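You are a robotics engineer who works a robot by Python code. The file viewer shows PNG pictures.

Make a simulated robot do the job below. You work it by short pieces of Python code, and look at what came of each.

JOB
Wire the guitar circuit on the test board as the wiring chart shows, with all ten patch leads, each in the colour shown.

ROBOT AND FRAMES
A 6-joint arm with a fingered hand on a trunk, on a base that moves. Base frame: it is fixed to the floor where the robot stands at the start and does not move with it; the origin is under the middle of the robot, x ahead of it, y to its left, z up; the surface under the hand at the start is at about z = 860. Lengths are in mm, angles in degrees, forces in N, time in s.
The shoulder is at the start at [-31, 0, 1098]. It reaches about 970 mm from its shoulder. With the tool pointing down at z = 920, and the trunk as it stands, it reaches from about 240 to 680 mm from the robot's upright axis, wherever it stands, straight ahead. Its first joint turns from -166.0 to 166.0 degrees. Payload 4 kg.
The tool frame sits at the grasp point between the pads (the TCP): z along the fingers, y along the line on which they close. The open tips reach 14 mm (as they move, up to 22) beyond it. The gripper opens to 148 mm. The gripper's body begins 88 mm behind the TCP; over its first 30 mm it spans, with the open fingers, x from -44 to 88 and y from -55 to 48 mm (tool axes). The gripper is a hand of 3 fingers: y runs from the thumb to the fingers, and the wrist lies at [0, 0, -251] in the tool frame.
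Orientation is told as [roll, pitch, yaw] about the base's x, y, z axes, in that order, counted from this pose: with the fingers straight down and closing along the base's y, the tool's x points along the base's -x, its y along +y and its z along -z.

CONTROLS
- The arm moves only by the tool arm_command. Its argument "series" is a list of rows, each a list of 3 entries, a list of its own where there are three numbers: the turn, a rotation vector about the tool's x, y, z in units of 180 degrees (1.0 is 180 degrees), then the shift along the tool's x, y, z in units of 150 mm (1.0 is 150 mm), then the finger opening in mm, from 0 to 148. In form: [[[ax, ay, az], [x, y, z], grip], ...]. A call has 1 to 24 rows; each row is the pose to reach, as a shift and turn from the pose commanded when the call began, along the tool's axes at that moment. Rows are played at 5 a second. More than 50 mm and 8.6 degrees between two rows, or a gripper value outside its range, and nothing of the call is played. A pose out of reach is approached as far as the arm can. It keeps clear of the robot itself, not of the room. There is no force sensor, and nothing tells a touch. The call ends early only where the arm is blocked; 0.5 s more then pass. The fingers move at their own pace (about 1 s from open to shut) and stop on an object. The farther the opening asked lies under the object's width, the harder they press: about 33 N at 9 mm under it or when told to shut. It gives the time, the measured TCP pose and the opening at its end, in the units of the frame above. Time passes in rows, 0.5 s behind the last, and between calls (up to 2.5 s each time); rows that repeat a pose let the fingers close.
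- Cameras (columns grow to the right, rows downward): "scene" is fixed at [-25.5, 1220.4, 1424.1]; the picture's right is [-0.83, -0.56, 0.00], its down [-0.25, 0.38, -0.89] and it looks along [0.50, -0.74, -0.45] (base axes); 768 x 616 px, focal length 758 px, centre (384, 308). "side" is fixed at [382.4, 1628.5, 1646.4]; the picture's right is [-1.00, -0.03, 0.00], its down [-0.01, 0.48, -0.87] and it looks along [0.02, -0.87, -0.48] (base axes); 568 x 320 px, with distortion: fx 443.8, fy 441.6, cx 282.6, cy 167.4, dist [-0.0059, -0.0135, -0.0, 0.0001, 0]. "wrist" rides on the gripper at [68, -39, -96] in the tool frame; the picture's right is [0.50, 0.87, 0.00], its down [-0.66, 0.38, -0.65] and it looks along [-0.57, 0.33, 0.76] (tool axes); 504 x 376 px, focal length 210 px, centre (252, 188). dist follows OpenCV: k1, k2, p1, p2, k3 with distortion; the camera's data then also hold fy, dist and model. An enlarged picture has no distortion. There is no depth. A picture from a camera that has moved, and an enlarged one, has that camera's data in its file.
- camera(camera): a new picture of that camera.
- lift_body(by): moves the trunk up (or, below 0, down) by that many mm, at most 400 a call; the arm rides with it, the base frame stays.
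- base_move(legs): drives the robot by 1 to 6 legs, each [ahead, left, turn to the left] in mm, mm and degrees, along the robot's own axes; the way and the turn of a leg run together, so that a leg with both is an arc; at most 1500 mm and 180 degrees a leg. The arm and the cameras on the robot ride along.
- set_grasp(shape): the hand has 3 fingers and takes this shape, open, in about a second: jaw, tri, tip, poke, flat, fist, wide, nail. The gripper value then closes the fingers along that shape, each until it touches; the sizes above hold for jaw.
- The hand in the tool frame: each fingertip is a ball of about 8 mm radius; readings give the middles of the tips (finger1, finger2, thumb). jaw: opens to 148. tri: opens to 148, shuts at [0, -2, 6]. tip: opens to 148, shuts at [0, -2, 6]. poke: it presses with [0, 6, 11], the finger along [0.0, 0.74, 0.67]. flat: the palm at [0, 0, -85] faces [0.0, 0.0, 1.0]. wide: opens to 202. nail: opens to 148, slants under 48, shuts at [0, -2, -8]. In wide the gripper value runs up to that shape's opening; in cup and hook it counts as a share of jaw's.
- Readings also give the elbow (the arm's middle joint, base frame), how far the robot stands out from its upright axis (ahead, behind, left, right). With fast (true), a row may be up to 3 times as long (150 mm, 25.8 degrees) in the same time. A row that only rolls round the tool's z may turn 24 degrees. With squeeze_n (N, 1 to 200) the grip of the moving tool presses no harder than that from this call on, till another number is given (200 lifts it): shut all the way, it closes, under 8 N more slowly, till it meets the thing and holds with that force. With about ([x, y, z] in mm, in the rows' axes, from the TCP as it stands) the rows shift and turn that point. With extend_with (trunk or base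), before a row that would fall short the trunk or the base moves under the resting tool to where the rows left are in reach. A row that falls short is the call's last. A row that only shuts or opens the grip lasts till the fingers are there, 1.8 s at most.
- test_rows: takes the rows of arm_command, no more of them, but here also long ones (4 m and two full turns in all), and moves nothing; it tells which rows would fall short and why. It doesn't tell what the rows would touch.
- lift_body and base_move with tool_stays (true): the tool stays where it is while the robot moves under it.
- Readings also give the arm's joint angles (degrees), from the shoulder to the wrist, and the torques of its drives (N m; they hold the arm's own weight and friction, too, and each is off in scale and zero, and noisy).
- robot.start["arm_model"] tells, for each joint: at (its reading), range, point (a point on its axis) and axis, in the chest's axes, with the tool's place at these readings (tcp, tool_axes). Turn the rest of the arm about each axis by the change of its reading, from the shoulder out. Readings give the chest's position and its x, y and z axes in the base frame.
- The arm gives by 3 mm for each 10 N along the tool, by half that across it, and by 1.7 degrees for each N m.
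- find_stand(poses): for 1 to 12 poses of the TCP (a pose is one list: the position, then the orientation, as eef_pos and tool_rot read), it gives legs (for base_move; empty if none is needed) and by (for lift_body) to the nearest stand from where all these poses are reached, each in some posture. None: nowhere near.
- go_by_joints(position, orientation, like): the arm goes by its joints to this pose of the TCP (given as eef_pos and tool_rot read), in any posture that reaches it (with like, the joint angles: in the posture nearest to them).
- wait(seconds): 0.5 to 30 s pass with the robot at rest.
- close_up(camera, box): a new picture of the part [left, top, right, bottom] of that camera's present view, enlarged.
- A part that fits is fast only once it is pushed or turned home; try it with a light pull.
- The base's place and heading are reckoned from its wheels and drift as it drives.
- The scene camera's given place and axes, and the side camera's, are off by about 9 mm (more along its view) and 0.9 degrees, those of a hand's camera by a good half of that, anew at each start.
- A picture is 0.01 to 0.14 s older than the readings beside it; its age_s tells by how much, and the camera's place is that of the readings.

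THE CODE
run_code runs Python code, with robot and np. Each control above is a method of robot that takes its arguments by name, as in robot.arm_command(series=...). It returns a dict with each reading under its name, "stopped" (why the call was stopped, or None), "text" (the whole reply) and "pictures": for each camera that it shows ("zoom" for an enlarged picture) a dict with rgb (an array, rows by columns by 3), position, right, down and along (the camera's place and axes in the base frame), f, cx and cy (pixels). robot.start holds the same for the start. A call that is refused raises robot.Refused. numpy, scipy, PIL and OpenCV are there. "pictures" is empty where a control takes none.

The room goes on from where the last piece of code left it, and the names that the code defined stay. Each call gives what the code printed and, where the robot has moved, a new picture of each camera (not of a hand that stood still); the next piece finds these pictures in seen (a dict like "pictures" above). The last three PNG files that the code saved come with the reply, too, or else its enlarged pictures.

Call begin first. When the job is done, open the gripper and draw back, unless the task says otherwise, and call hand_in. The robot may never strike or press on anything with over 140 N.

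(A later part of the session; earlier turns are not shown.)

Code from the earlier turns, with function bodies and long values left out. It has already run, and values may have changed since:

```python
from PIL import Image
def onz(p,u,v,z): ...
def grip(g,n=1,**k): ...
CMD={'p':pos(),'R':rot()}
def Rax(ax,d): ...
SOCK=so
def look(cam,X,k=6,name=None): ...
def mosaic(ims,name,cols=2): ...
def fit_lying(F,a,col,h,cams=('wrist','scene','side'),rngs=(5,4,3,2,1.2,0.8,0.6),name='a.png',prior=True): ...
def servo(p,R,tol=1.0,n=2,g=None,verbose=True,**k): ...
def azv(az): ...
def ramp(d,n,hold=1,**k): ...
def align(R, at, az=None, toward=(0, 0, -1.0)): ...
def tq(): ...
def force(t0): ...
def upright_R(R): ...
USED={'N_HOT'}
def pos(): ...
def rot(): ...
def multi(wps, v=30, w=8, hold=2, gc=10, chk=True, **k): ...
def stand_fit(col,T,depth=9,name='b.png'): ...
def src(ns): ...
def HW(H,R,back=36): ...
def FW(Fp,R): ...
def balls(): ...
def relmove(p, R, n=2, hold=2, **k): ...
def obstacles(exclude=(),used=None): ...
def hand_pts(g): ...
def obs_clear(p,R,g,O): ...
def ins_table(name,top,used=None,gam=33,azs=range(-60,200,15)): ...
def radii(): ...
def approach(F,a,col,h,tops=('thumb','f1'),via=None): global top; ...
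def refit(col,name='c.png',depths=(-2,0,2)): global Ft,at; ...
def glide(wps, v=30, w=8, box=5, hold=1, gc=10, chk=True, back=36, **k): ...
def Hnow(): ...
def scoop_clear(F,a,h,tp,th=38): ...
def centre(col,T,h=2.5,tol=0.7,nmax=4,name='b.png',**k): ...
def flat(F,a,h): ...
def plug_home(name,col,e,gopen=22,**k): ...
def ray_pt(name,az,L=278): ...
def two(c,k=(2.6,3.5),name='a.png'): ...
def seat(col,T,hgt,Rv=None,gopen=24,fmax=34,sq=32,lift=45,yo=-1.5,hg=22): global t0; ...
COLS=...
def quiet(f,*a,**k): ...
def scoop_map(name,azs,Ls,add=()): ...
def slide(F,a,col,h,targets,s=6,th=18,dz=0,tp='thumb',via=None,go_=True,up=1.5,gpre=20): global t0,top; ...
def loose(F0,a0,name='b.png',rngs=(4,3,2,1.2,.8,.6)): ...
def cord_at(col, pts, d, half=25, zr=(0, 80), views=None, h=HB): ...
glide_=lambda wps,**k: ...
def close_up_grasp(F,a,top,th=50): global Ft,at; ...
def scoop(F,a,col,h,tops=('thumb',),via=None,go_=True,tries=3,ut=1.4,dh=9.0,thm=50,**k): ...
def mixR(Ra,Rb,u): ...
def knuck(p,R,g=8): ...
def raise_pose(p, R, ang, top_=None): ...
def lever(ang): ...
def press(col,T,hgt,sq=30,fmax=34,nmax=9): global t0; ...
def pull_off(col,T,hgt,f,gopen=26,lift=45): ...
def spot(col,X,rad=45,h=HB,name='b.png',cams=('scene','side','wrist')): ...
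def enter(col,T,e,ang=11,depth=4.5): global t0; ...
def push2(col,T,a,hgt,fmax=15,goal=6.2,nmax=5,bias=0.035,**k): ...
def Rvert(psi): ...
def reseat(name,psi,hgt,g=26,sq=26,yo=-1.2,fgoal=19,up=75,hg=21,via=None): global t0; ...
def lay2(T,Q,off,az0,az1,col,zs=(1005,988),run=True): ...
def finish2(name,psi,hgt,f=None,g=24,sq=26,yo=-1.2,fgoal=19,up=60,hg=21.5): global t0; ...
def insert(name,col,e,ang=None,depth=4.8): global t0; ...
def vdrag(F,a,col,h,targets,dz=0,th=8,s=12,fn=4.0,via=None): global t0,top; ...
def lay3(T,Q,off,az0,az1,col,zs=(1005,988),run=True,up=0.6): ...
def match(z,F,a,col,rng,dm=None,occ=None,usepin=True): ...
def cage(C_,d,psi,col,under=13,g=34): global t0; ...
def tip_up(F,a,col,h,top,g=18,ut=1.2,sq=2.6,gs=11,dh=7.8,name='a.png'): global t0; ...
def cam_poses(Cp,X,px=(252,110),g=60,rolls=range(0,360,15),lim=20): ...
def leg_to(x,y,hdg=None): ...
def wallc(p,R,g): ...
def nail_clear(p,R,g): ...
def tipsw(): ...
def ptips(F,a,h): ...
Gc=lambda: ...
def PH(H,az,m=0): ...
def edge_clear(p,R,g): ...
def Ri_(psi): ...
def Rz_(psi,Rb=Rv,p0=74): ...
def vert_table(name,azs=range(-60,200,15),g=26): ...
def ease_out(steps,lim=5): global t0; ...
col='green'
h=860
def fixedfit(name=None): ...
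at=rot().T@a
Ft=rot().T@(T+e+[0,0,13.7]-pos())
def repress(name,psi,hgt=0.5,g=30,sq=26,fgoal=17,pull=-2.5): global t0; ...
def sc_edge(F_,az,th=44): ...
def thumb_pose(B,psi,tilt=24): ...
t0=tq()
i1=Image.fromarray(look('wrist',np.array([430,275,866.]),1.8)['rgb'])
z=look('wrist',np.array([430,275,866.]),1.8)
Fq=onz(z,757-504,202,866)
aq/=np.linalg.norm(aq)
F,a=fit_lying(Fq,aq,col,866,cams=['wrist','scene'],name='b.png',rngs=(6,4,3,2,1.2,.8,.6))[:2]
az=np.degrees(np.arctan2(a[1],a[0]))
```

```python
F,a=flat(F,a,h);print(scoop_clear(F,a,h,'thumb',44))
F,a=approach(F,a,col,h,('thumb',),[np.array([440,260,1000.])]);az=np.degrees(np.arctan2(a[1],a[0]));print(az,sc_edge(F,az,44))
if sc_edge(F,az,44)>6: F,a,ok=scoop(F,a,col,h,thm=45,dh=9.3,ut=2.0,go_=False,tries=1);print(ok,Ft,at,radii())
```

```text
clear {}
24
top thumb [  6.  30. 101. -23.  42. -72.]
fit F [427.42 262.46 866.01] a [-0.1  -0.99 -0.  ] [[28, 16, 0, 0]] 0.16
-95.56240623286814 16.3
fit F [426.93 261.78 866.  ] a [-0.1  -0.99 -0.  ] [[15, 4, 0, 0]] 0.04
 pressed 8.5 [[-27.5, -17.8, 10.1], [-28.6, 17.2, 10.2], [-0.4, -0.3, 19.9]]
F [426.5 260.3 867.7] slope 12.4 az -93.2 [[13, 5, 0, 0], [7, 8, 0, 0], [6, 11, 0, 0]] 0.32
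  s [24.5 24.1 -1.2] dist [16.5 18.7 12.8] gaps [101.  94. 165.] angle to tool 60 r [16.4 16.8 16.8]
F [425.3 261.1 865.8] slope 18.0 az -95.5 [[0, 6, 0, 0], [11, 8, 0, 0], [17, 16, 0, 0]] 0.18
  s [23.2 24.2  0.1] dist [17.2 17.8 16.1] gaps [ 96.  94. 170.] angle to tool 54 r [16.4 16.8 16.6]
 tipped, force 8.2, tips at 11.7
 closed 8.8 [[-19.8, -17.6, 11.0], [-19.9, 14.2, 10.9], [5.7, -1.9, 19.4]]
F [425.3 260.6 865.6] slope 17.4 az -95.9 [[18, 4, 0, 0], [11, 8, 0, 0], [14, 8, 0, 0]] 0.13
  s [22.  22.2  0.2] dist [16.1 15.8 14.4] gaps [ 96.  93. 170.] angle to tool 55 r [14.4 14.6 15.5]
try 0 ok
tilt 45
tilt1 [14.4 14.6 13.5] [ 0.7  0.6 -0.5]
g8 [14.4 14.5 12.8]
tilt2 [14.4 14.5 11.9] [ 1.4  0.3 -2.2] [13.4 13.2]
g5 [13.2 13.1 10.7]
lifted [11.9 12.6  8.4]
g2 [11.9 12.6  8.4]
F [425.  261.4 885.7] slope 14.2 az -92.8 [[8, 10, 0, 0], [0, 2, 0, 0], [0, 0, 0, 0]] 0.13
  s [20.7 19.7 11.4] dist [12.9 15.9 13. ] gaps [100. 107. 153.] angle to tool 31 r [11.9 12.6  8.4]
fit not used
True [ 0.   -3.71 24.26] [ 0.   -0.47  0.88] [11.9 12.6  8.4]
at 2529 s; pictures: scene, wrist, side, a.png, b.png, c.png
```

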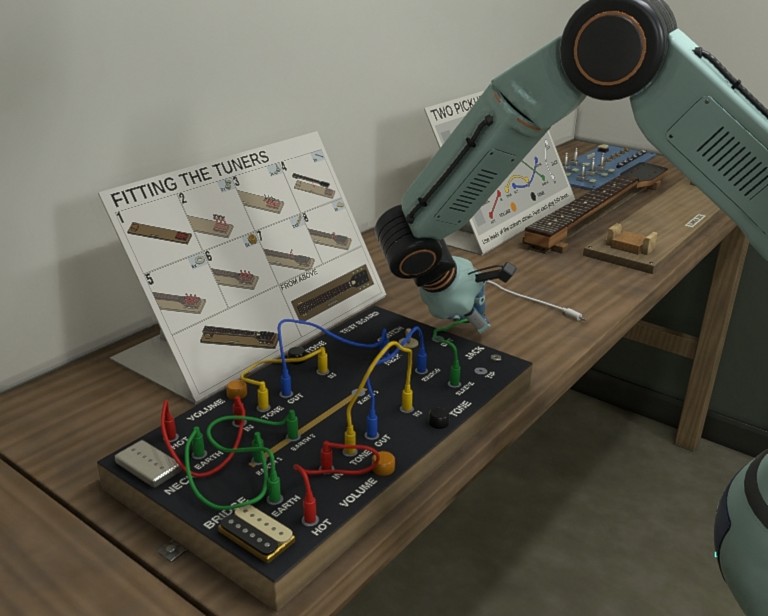

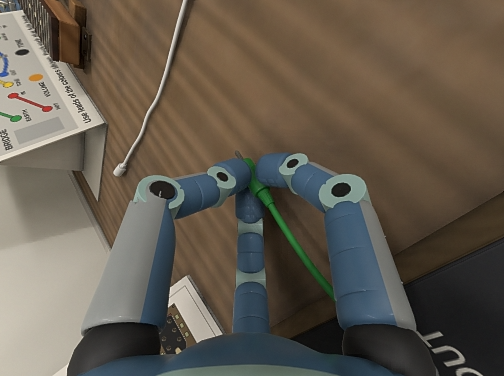

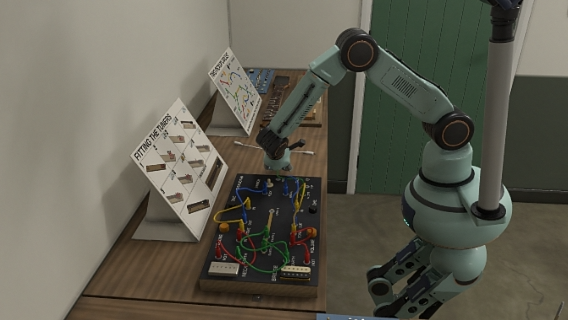

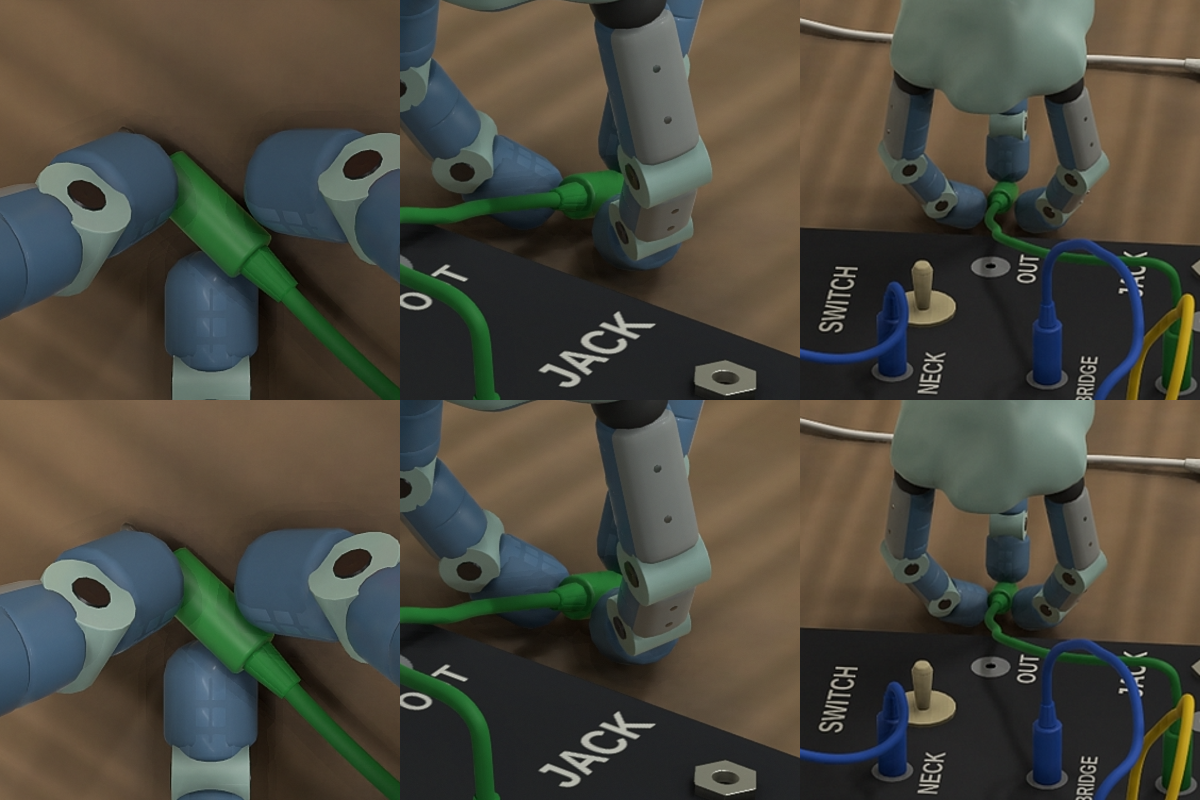

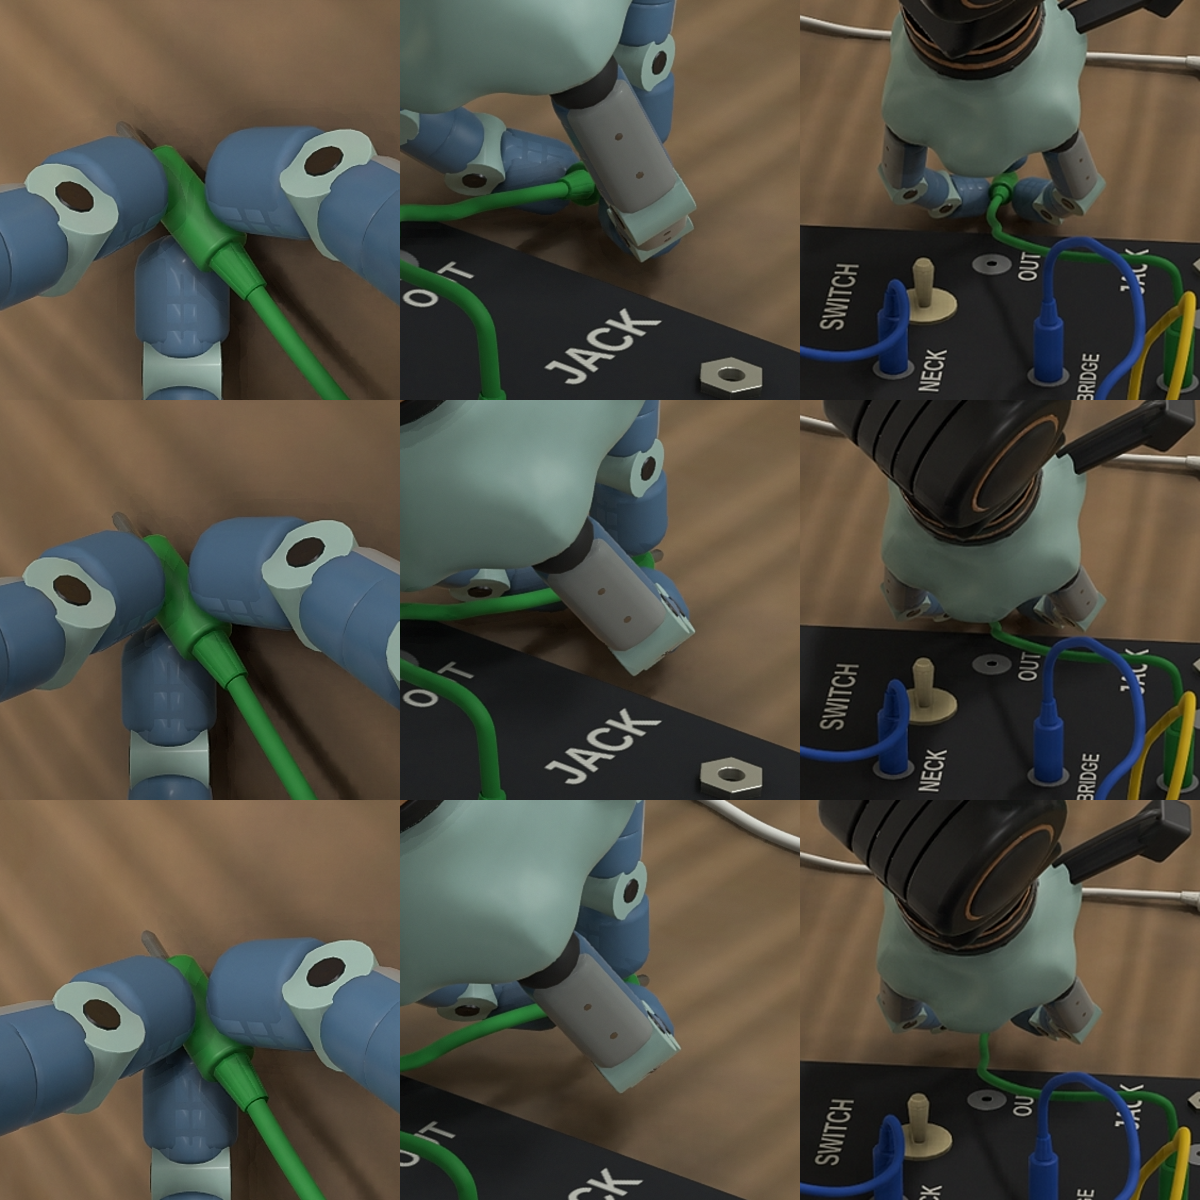

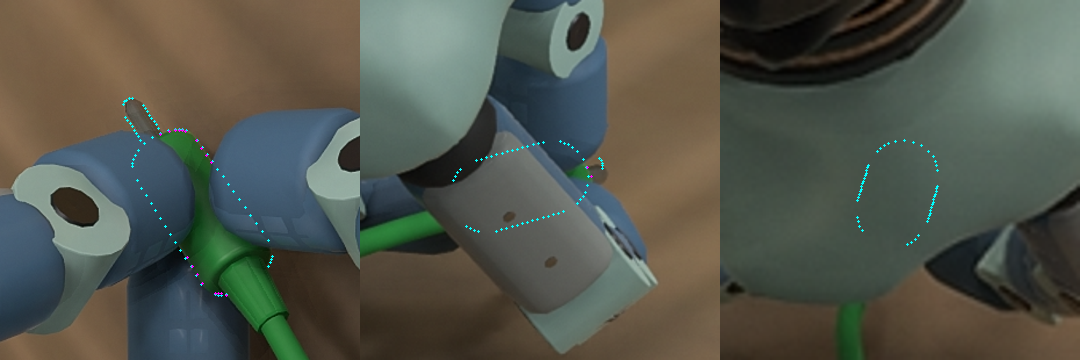

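```python
H0=Hnow();R_=rot();Rv=upright_R(R_);p0=np.degrees(np.arctan2(Rv[1,1],Rv[0,1]));print(H0,p0)
def Rz_(psi): return Rax('z',psi-p0)@Rv
glide([HW(H0+[-2,3,22],R_),HW([422,320,975],mixR(R_,Rv,.6)),HW([415,365,1045],Rz_(95))],v=14,w=7,box=2,squeeze_n=12)
print(radii());refit(col);two([400,450,1000],(2.4,3),'a.png')
```

```text
[428.36 293.85 890.62] 84.66976523358645
[12.4 12.1  8.4]
F [ 415.5  347.3 1016.3] slope 61.4 az -85.8 [[1, 0, 0, 0], [9, 14, 0, 0], [1, 13, 0, 0]] 0.16
  s [22.6 23.1 14. ] dist [13.5 13.7 15.7] gaps [ 96.  97. 167.] angle to tool 29 r [12.4 12.1  8.4]
at 2533 s; pictures: scene, wrist, side, c.png, a.png
```

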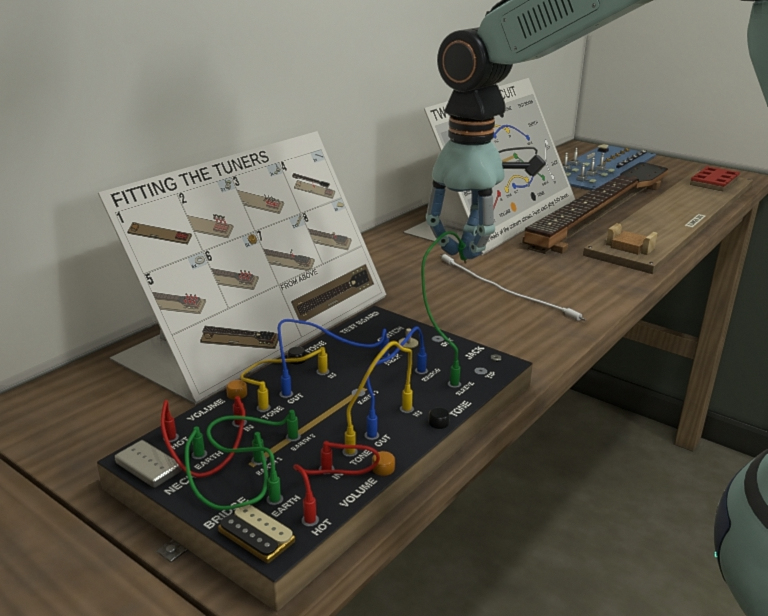

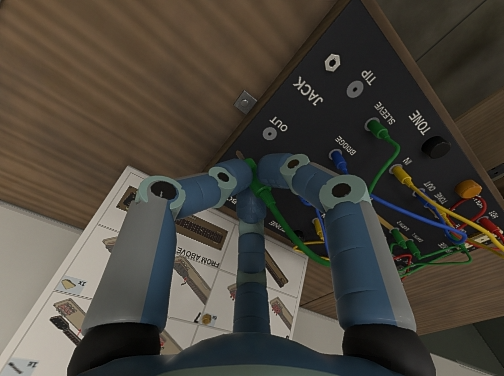

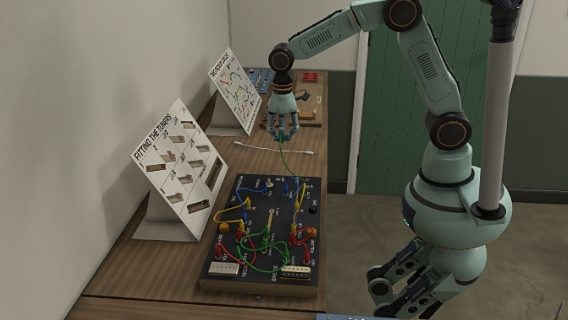

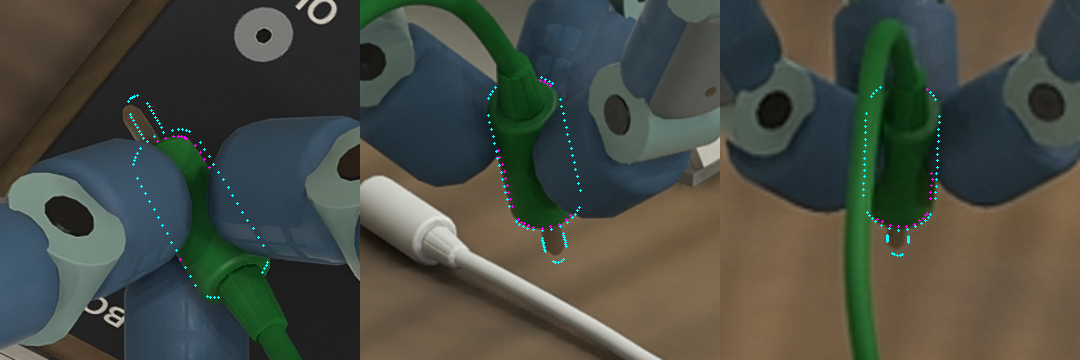

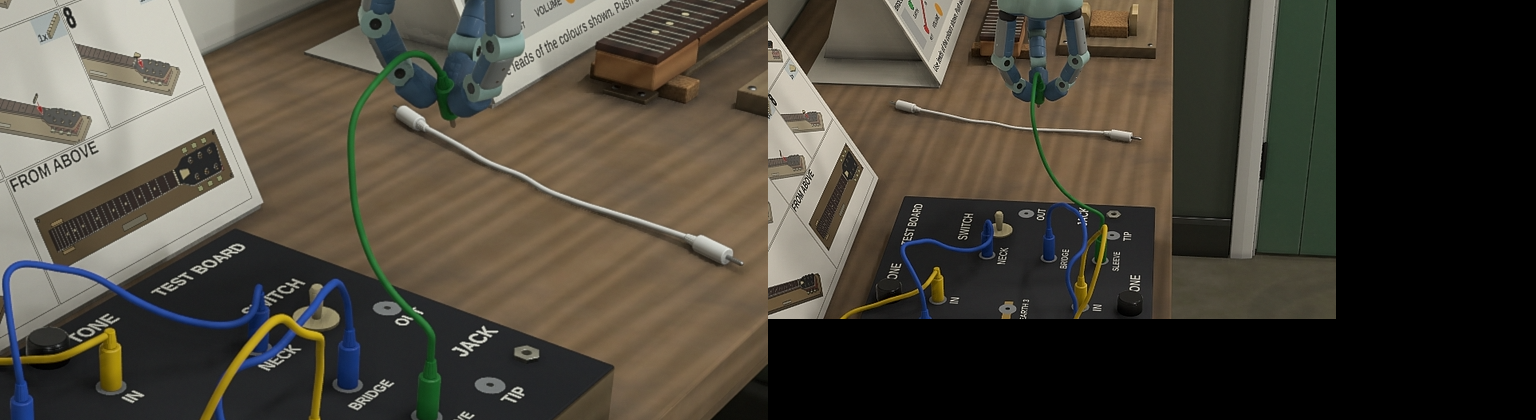

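```python
glide([HW([415,420,1100],Rz_(105)),HW([420,475,1118],Rz_(115)),HW([435,530,1100],Rz_(122)),HW([443,565,1055],Rz_(122))],v=14,w=7,box=2,squeeze_n=12)
print(radii());two([410,520,990],(2.8,3.6),'a.png')
```

```text
[12.4 12.1  8.8]
at 2537 s; pictures: scene, wrist, side, a.png
```

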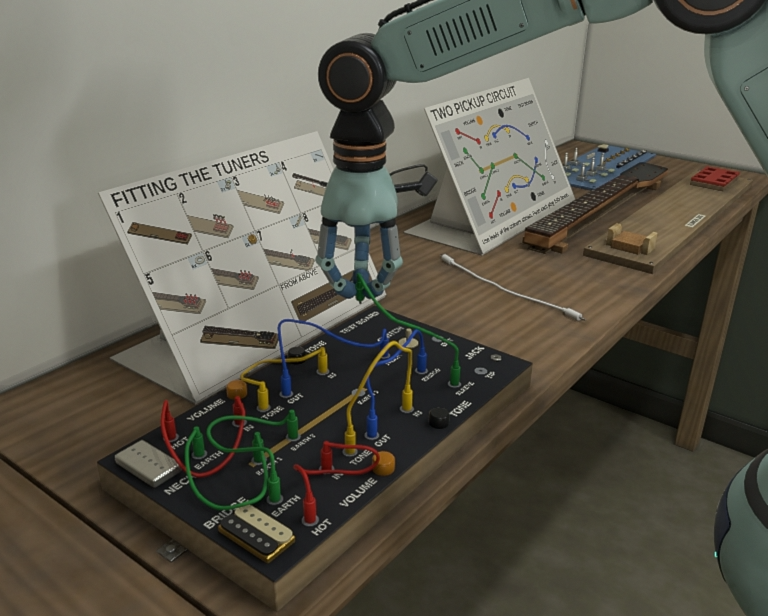

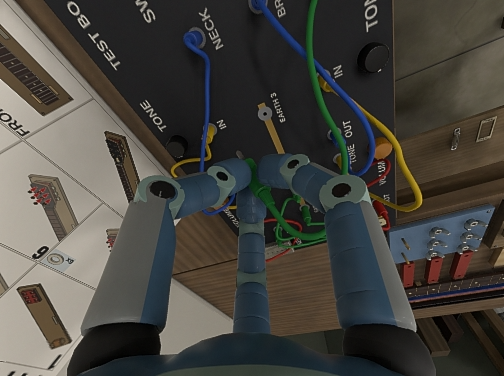

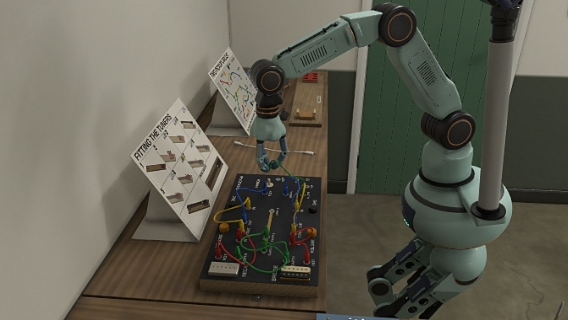

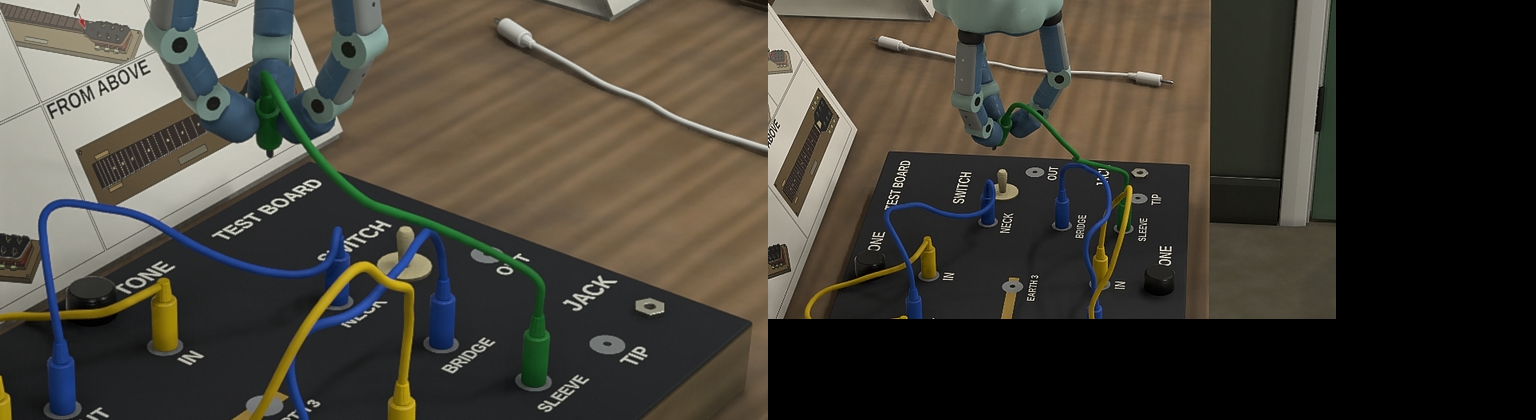

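```python
T=SOCK['E3'];cb=cord_at('blue',[np.array([485,y]) for y in(495,515,535,555,575)],azv(80),half=35,zr=(10,110))
for psi in(105,112,120):
    Ri=align(rot(),at,psi);p,R=FW(T+[0,0,5],Ri);hs=hand_pts(8);X=p+hs[:,:3]@R.T;X2=T+[0,0,25]+hand_pts(26)[:,:3]@Rvert(psi).T
    print(psi,[round(float((np.linalg.norm(X-c_,axis=1)-hs[:,3]).min()-2)) for c_ in cb],[round(float((np.linalg.norm(X2-c_,axis=1)-hs[:,3]).min()-2)) for c_ in cb],{k:round(v) for k,v in obs_clear(p,R,8,obstacles(['E3'])).items() if v<20})
Ri=align(rot(),at,118);Rv1=Rz_(118)
glide([FW(T+[0,2,75],mixR(Rv1,Ri,.3)),FW(T+[0,0,42],mixR(Rv1,Ri,.8)),FW(T+[0,0,25.7],Ri)],v=12,w=6,box=2,squeeze_n=12,hold=2)
print(radii());F,a,e,ok=centre(col,T);two([410,520,970],(3.2,4.2),'a.png')
```

```text
[466.7 498.2 927.4] score 1.14 spread [1.3 0.2 1.6]
[478.8 516.1 933. ] score 1.02 spread [1.3 0.2 1. ]
[490.4 534.  944.4] score 1.03 spread [1.2 0.2 0.9]
[504.5 551.6 960.7] score 1.00 spread [1.  0.2 1. ]
[479.3 576.  976.5] score 0.05 spread [25.9  4.6  1.2]
105 [4, 10, 28, 21, -11] [32, 25, 29, 45, 15] {'SW_NECK': 19}
112 [4, 3, 20, 25, -11] [32, 22, 24, 39, 19] {}
120 [8, -4, 12, 29, -6] [33, 20, 19, 32, 25] {}
[12.4 12.1  8.8]
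tip-hole [ 0.2 -1.4 12.8] a [ 0.02 -0.01 -1.  ] [27 23] 0.07 sd [0.21 0.32 0.08] shift [ 1.2 -2.4  0.9] 
tip-hole [0.6 0.6 3.8] a [ 0.02 -0.01 -1.  ] [21 24] 0.11 sd [0.13 0.17 0.09] shift [-0.7  2.  -0.1] 
tip-hole [-0.2  0.2  1.8] a [ 0.02 -0.01 -1.  ] [18 25] 0.11 sd [0.15 0.21 0.11] shift [-0.9  0.1  0.2]
at 2542 s; pictures: scene, wrist, side, b.png, a.png
```

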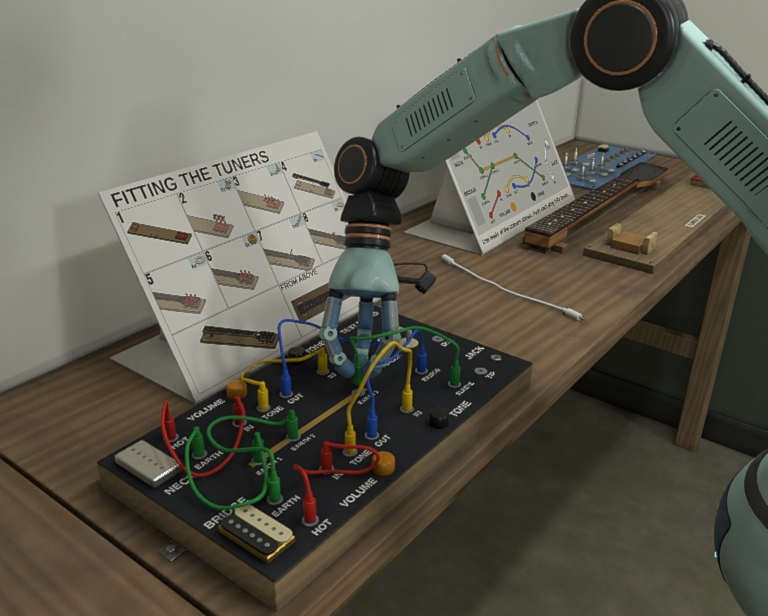

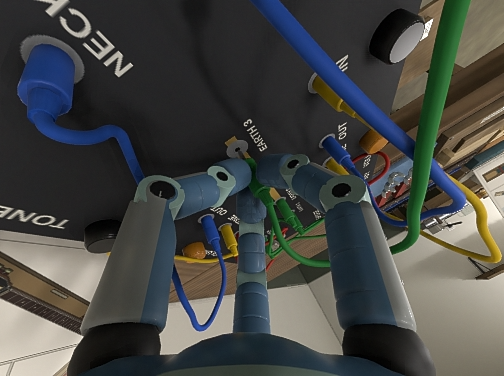

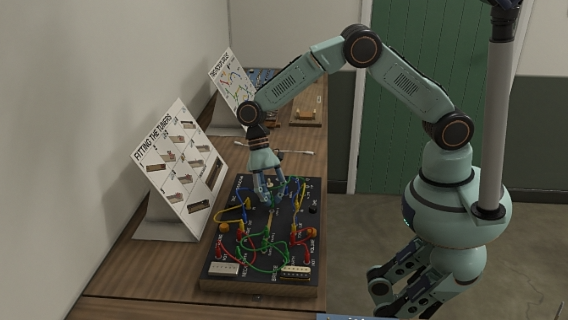

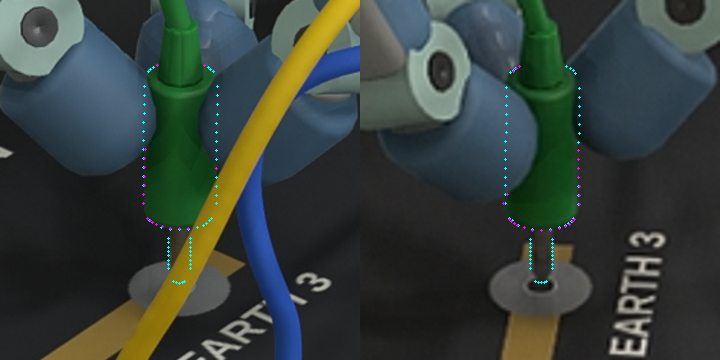

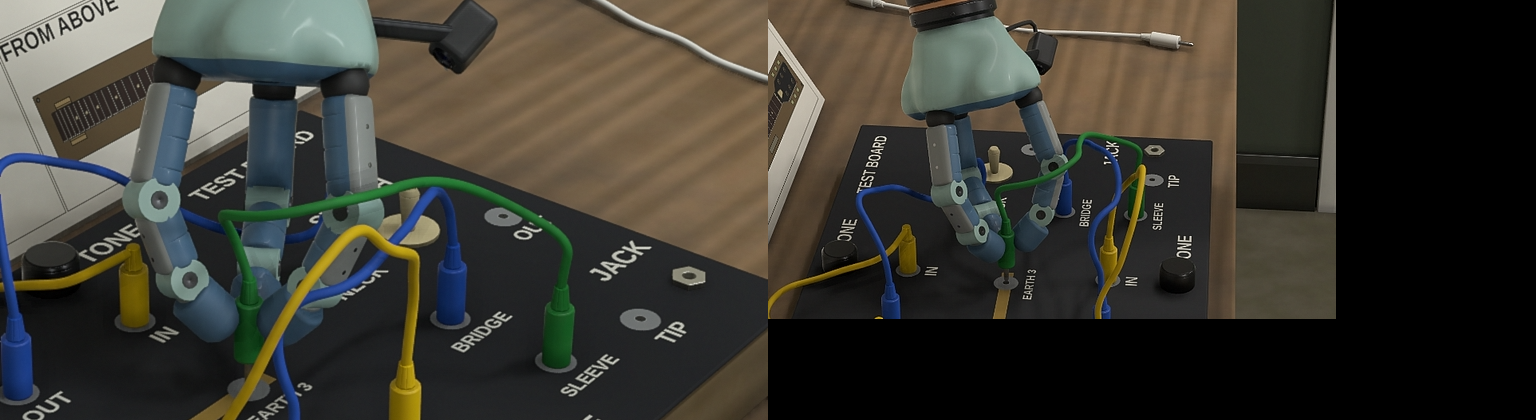

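```python
r_=insert('E3',col,e,ang=8,depth=5);print(r_)
```

```text
tip-hole [ 0.2  0.7 -3.3] a [ 0.03 -0.01 -1.  ] [14 24 10] 0.15 [12.4 12.1  8.8]
[ 0.4 -0.9  3.9]
  standing: front height 10.07 a [ 0.02 -0.02 -1.  ] [[7, 8, 0, 0], [9, 15, 0, 0]] 0.21
  standing: front height 9.52 a [ 0.03 -0.01 -1.  ] [[7, 8, 0, 0], [8, 15, 0, 0]] 0.18
[-0.1  0.2  2.9] [12.4 12.1  8.8]
  standing: front height 8.49 a [-0.06 -0.02 -1.  ] [[7, 9, 0, 0], [9, 13, 0, 0]] 0.17
   force [-1.6 -0.1  5.9] [12.8 11.3  8.2]
  standing: front height 7.06 a [-0.04  0.02 -1.  ] [[6, 10, 0, 0], [8, 15, 0, 0]] 0.15
   force [-1.4  1.1  9.4] [12.8 11.3  7.3]
  standing: front height 5.76 a [ 0.    0.04 -1.  ] [[7, 12, 0, 0], [7, 17, 0, 0]] 0.17
   force [-0.7  0.3 17.4] [12.4 13.2  5.5]
(array([ 0.  ,  0.04, -1.  ]), np.float64(5.761032195189841), array([-0.71,  0.28, 17.42]))
at 2546 s; pictures: scene, wrist, side, a.png, b.png, c.png
```

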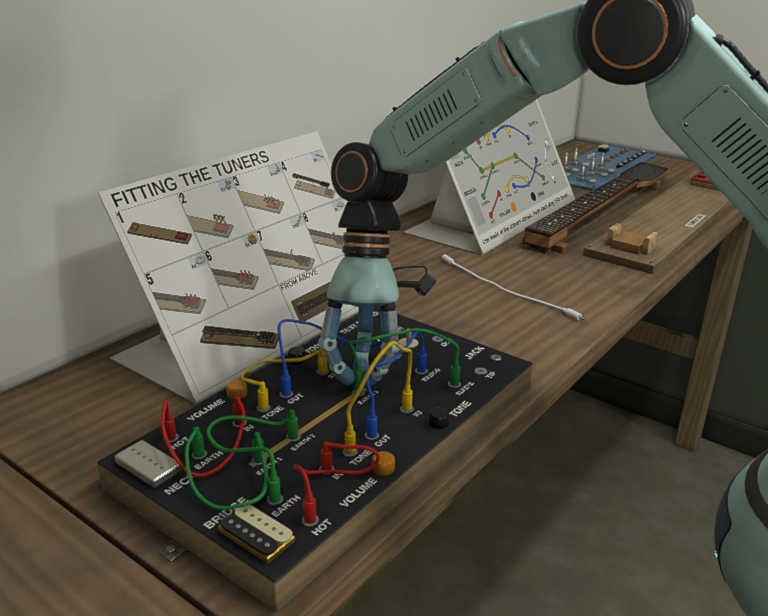

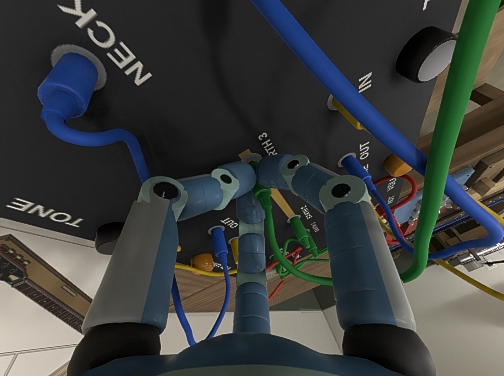

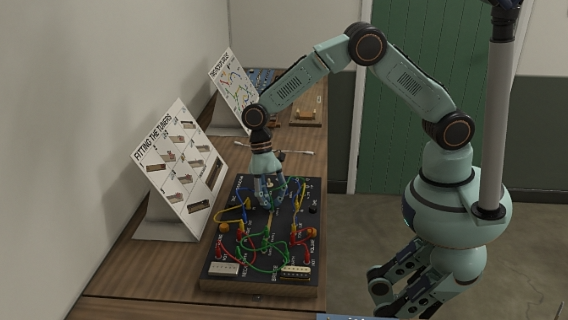

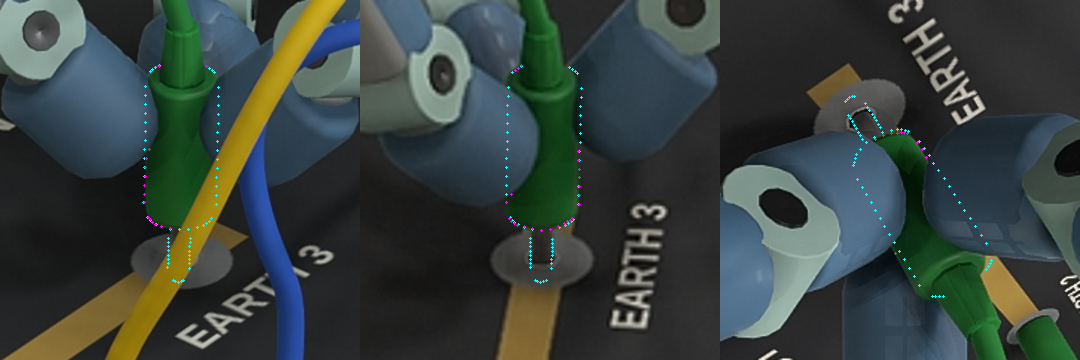

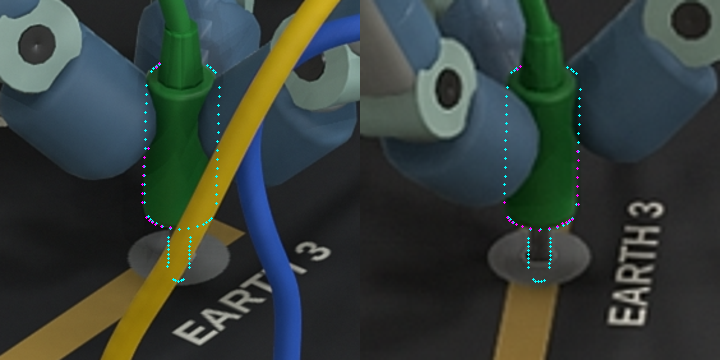

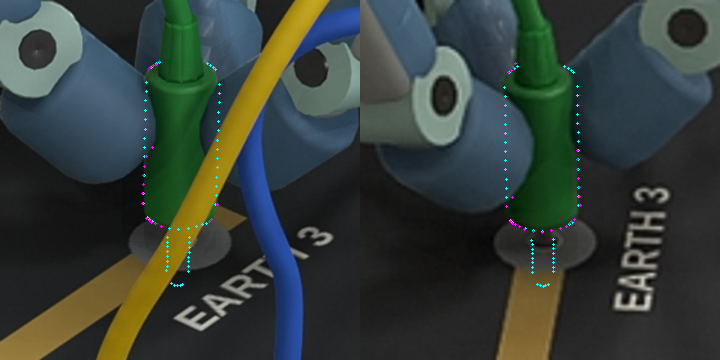

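```python
def finish3(name,psi,hgt,f,g=24):
    T_=SOCK[name];R=Rvert(psi);pv=T_+[0,0,hgt+27.5]-1.2*R[:,1]
    c=obs_clear(pv-[0,0,hgt],R,g,obstacles([name]));print(name,{k:round(v) for k,v in c.items() if v<15});assert min(c.values())>3
    ramp([0,0,f[2]*.25],1,hold=0);grip(g-2,2);ramp([0,0,6],1,hold=0)
    multi([(pv+(CMD['p']-pos())*[1,1,0],R)],w=7,v=12,gc=g,g=g,verbose=False)
    Fs,as_,info=stand_fit(COLS[name],T_,13.7-hgt,name=None)
    repress(name,psi,max(0,Fs[2]-T_[2]),g=g+2);USED.add(name);return stand_fit(COLS[name],T_,13.7,name='a.png')
def repress(name,psi,hgt=0.5,g=30,sq=26,fgoal=17,pull=-2.5):
    global t0
    T_=SOCK[name];c_=COLS[name];R=Rvert(psi);pv=T_+[0,0,hgt+27]-1.2*R[:,1]
    relmove(pv,R,n=2,hold=1,g=g);servo(pv,R,tol=0.9,verbose=False)
    t0=tq();grip(0,2,squeeze_n=sq);print(' grip',force(t0).round(1),radii());z0=pos()[2]-hgt
    for i in range(8):
        ramp([0,0,-(5.5+max(0,hgt-3)*.6 if i==0 else 1.9 if hgt>1 else 1.5)],2 if i==0 else 1,hold=1);f=force(t0);Fs,as_,info=stand_fit(c_,T_,13.7-max(0,hgt-1),name=None);hgt=max(0,Fs[2]-T_[2]);slip=z0-(pos()[2]-hgt);print('   force',f.round(1),'slip %.1f'%slip,radii())
        if (f[2]>fgoal and hgt<0.3) or f[2]>28 or slip>5.5 or np.linalg.norm(f[:2])>8 or radii().min()<5: break
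    ramp([0,0,f[2]*0.25],2,hold=1)
    for i in range(5 if hgt<0.7 else 0):
        f=force(t0);print('   pull',f[2].round(1),end='')
        if f[2]<pull+1: break
        ramp([0,0,np.clip((f[2]-pull)*0.2,0.6,1.6)],1,hold=1)
    print();ramp([0,0,-1.2],1,hold=0);grip(g,2)
a,hgt,f=r_;r=finish3('E3',125,hgt,f);two([410,520,970],(3.2,4.2),'b.png')
```

```text
E3 {}
  standing: front height 5.67 a [-0.   -0.01 -1.  ] [[22, 14, 0, 0], [14, 16, 0, 0]] 0.1
 grip [ 0.   0.5 -6. ] [10.3 12.6  9.2]
  standing: front height 5.73 a [-0.04 -0.05 -1.  ] [[3, 10, 0, 0], [7, 12, 0, 0]] 0.14
   force [-0.5 -0.1 10.6] slip 1.6 [10.4 12.6  8. ]
  standing: front height 5.09 a [-0.05 -0.03 -1.  ] [[3, 9, 0, 0], [7, 11, 0, 0]] 0.17
   force [-0.   0.3 12.2] slip 2.0 [ 9.7 12.6  8. ]
  standing: front height 4.55 a [-0.06 -0.05 -1.  ] [[3, 8, 0, 0], [7, 12, 0, 0]] 0.15
   force [-1.4 -0.3 17.2] slip 2.3 [ 9.7 12.   8. ]
  standing: front height 0.74 a [-0.02 -0.04 -1.  ] [[4, 14, 0, 0], [6, 11, 0, 0]] 0.15
   force [-1.4 -0.2 13.7] slip 3.1 [ 9.7 12.   8. ]
  standing: front height 0.05 a [-0.02 -0.   -1.  ] [[4, 10, 0, 0], [7, 11, 0, 0]] 0.11
   force [-0.3  0.3 15.2] slip 1.5 [ 9.7 12.   8. ]
  standing: front height 0.08 a [-0.02 -0.02 -1.  ] [[4, 12, 0, 0], [7, 10, 0, 0]] 0.12
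   force [ 0.5  0.8 19.8] slip 1.9 [ 9.7 12.   8. ]
   pull 6.5   pull 3.4   pull 3.7   pull -3.4
  standing: front height 0.21 a [-0.01 -0.01 -1.  ] [[20, 17, 0, 0], [14, 15, 0, 0]] 0.11
at 2563 s; pictures: scene, wrist, side, a.png, b.png
```

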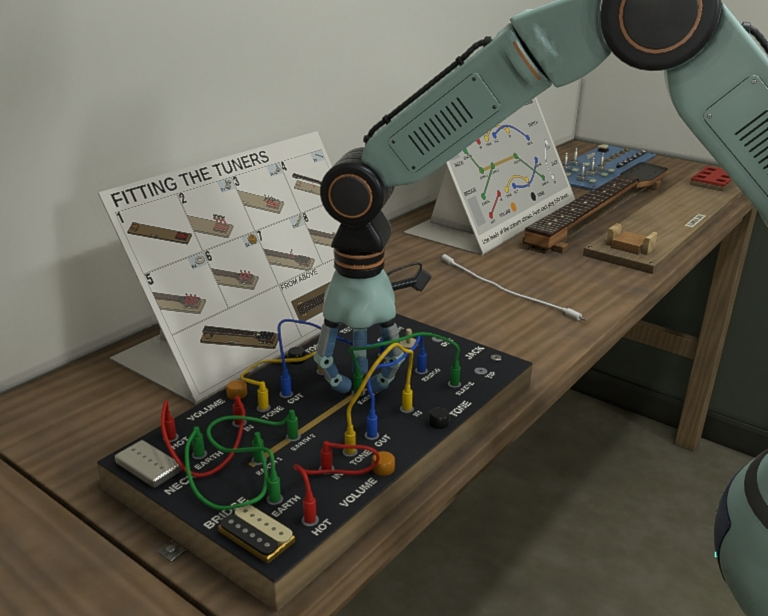

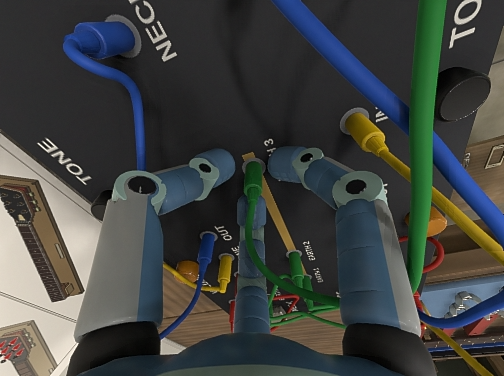

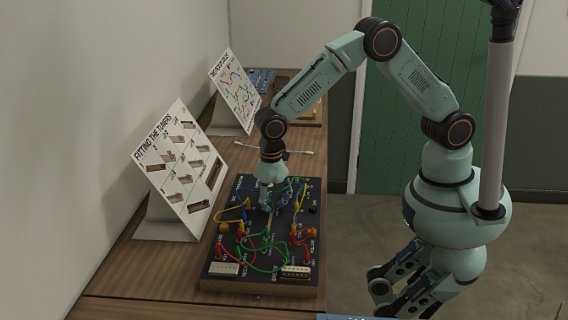

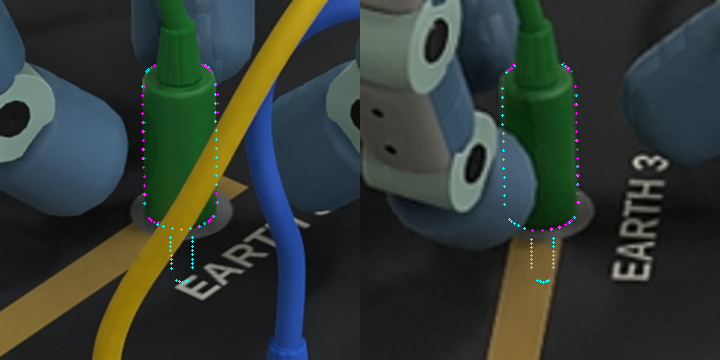

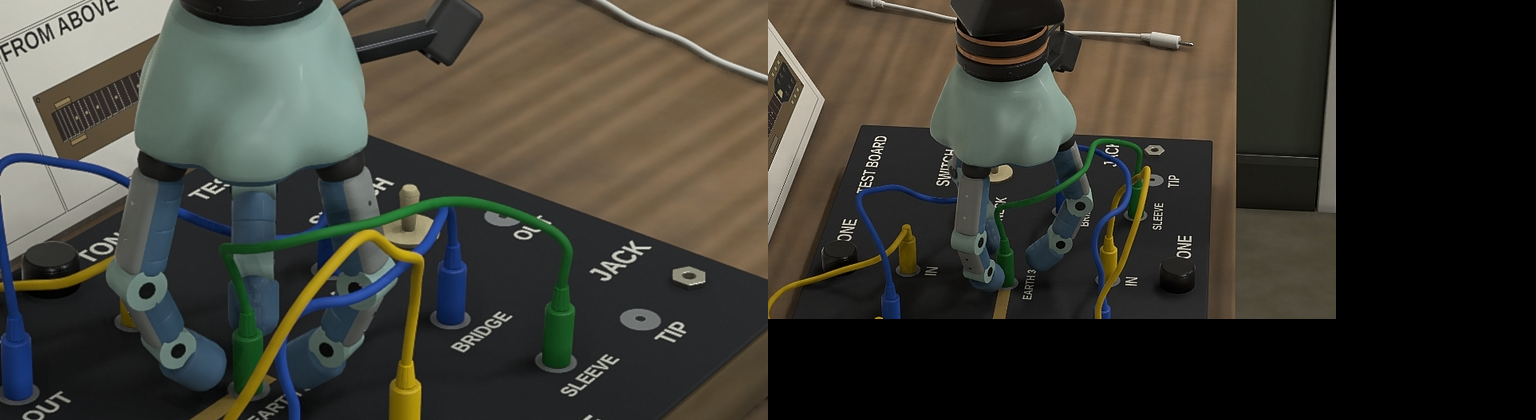

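```python
u=azv(-50)
ok=ease_out([[0,0,12],u*7+[0,0,12],u*9+[0,0,12],u*6+[0,0,15]],lim=4);print(ok);two([420,530,990],(3.2,4.2),'a.png')
```

```text
[442. 568. 936.] [ 0.1 -0.2 -0.6] [21.2 20.9 20.8]
[445. 562. 947.] [-0.3  0.4 -0.1] [21.2 20.9 20.8]
[452. 556. 959.] [-0.1 -0.4  0.2] [21.2 20.9 20.8]
[454. 552. 974.] [ 0.1  0.3 -0.2] [21.2 20.9 20.8]
True
at 2566 s; pictures: scene, wrist, side, a.png
```

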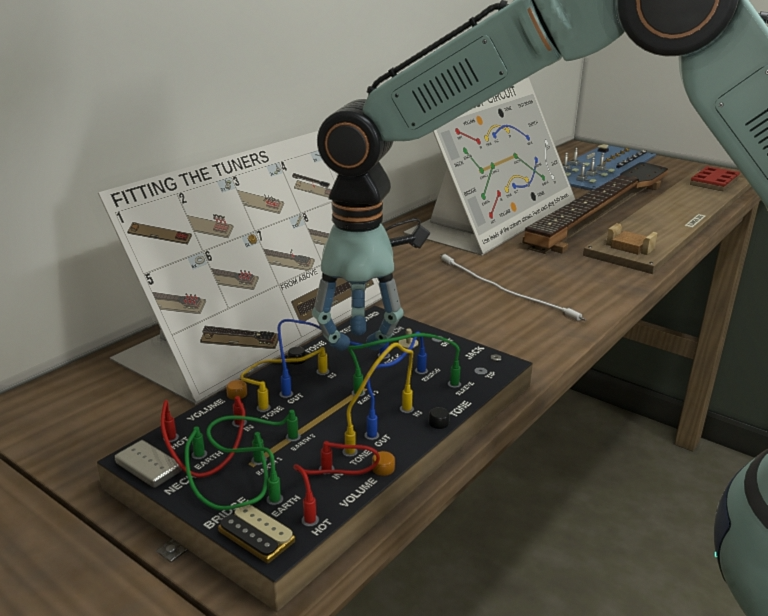

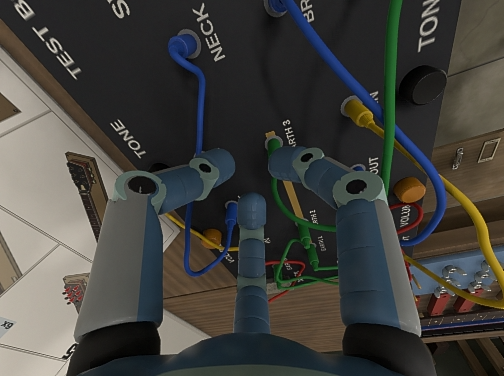

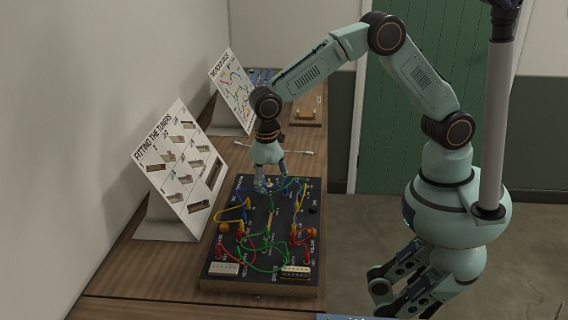

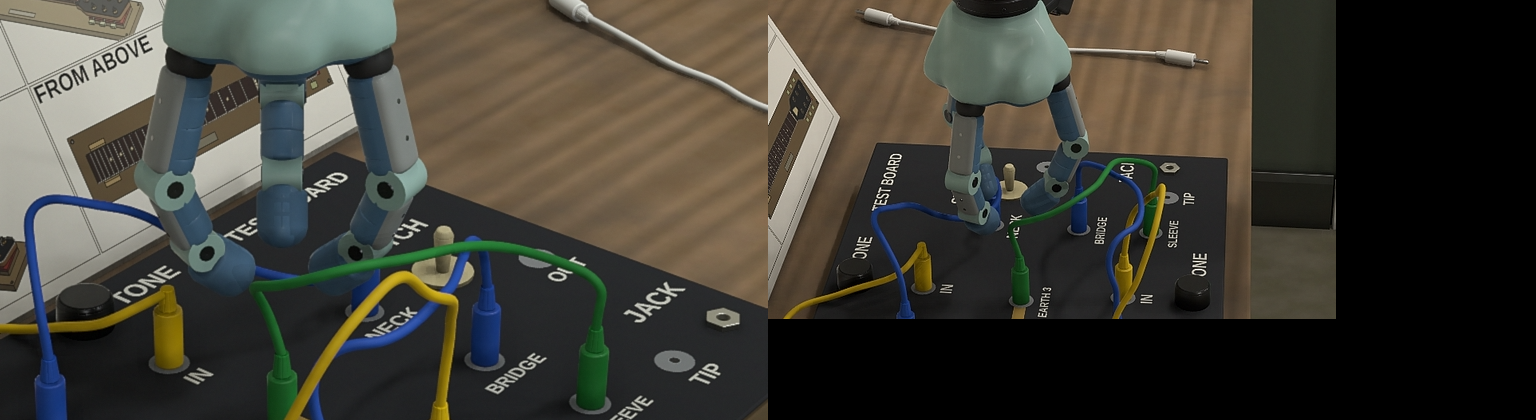

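```python
print(ease_out([[3,-3,22],[0,0,25],[0,0,35]],lim=4))
for n in('E3','SLEEVE','SW_BRIDGE'):
    print(n,end='');stand_fit(COLS[n],SOCK[n],13.7,name=None)
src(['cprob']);print(COLS['TIP'],COLS['SW_OUT'])
col='white';h=860
F,a,info=fit_lying(np.array([304,139,866.]),azv(163),col,866,cams=['scene','side'],name='b.png',rngs=(6,4,3,2,1.2,.8,.6))
for n in('TIP','SW_OUT'): ins_table(n,'thumb',azs=range(-75,120,15))
```

```text
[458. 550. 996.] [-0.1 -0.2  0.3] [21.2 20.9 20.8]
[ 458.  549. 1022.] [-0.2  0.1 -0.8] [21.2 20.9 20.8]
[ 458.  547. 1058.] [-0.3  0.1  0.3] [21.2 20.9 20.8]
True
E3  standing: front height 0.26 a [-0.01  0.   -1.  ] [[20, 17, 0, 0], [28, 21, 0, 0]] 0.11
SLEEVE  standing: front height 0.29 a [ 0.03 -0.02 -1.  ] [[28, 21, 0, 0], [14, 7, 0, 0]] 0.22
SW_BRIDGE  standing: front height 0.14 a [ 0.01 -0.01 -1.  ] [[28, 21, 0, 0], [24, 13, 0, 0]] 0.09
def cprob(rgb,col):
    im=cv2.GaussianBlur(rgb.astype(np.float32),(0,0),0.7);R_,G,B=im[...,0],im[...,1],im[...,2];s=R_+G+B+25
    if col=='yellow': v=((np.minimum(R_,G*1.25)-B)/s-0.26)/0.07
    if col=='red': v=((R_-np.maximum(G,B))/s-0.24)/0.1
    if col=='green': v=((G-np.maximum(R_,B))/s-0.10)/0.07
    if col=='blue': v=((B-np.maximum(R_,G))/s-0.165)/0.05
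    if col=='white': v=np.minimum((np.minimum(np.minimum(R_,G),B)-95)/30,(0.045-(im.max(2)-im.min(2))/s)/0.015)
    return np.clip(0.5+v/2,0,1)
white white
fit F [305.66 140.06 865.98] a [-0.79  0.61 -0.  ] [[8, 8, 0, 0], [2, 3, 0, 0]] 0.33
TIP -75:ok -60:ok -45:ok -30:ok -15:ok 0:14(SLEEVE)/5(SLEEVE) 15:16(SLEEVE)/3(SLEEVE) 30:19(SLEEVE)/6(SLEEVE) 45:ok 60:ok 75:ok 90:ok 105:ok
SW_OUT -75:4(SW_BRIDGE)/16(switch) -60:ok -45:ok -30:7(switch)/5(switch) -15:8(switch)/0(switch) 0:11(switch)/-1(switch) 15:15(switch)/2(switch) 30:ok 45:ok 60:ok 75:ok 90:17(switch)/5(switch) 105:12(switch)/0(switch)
at 2569 s; pictures: scene, wrist, side, b.png
```

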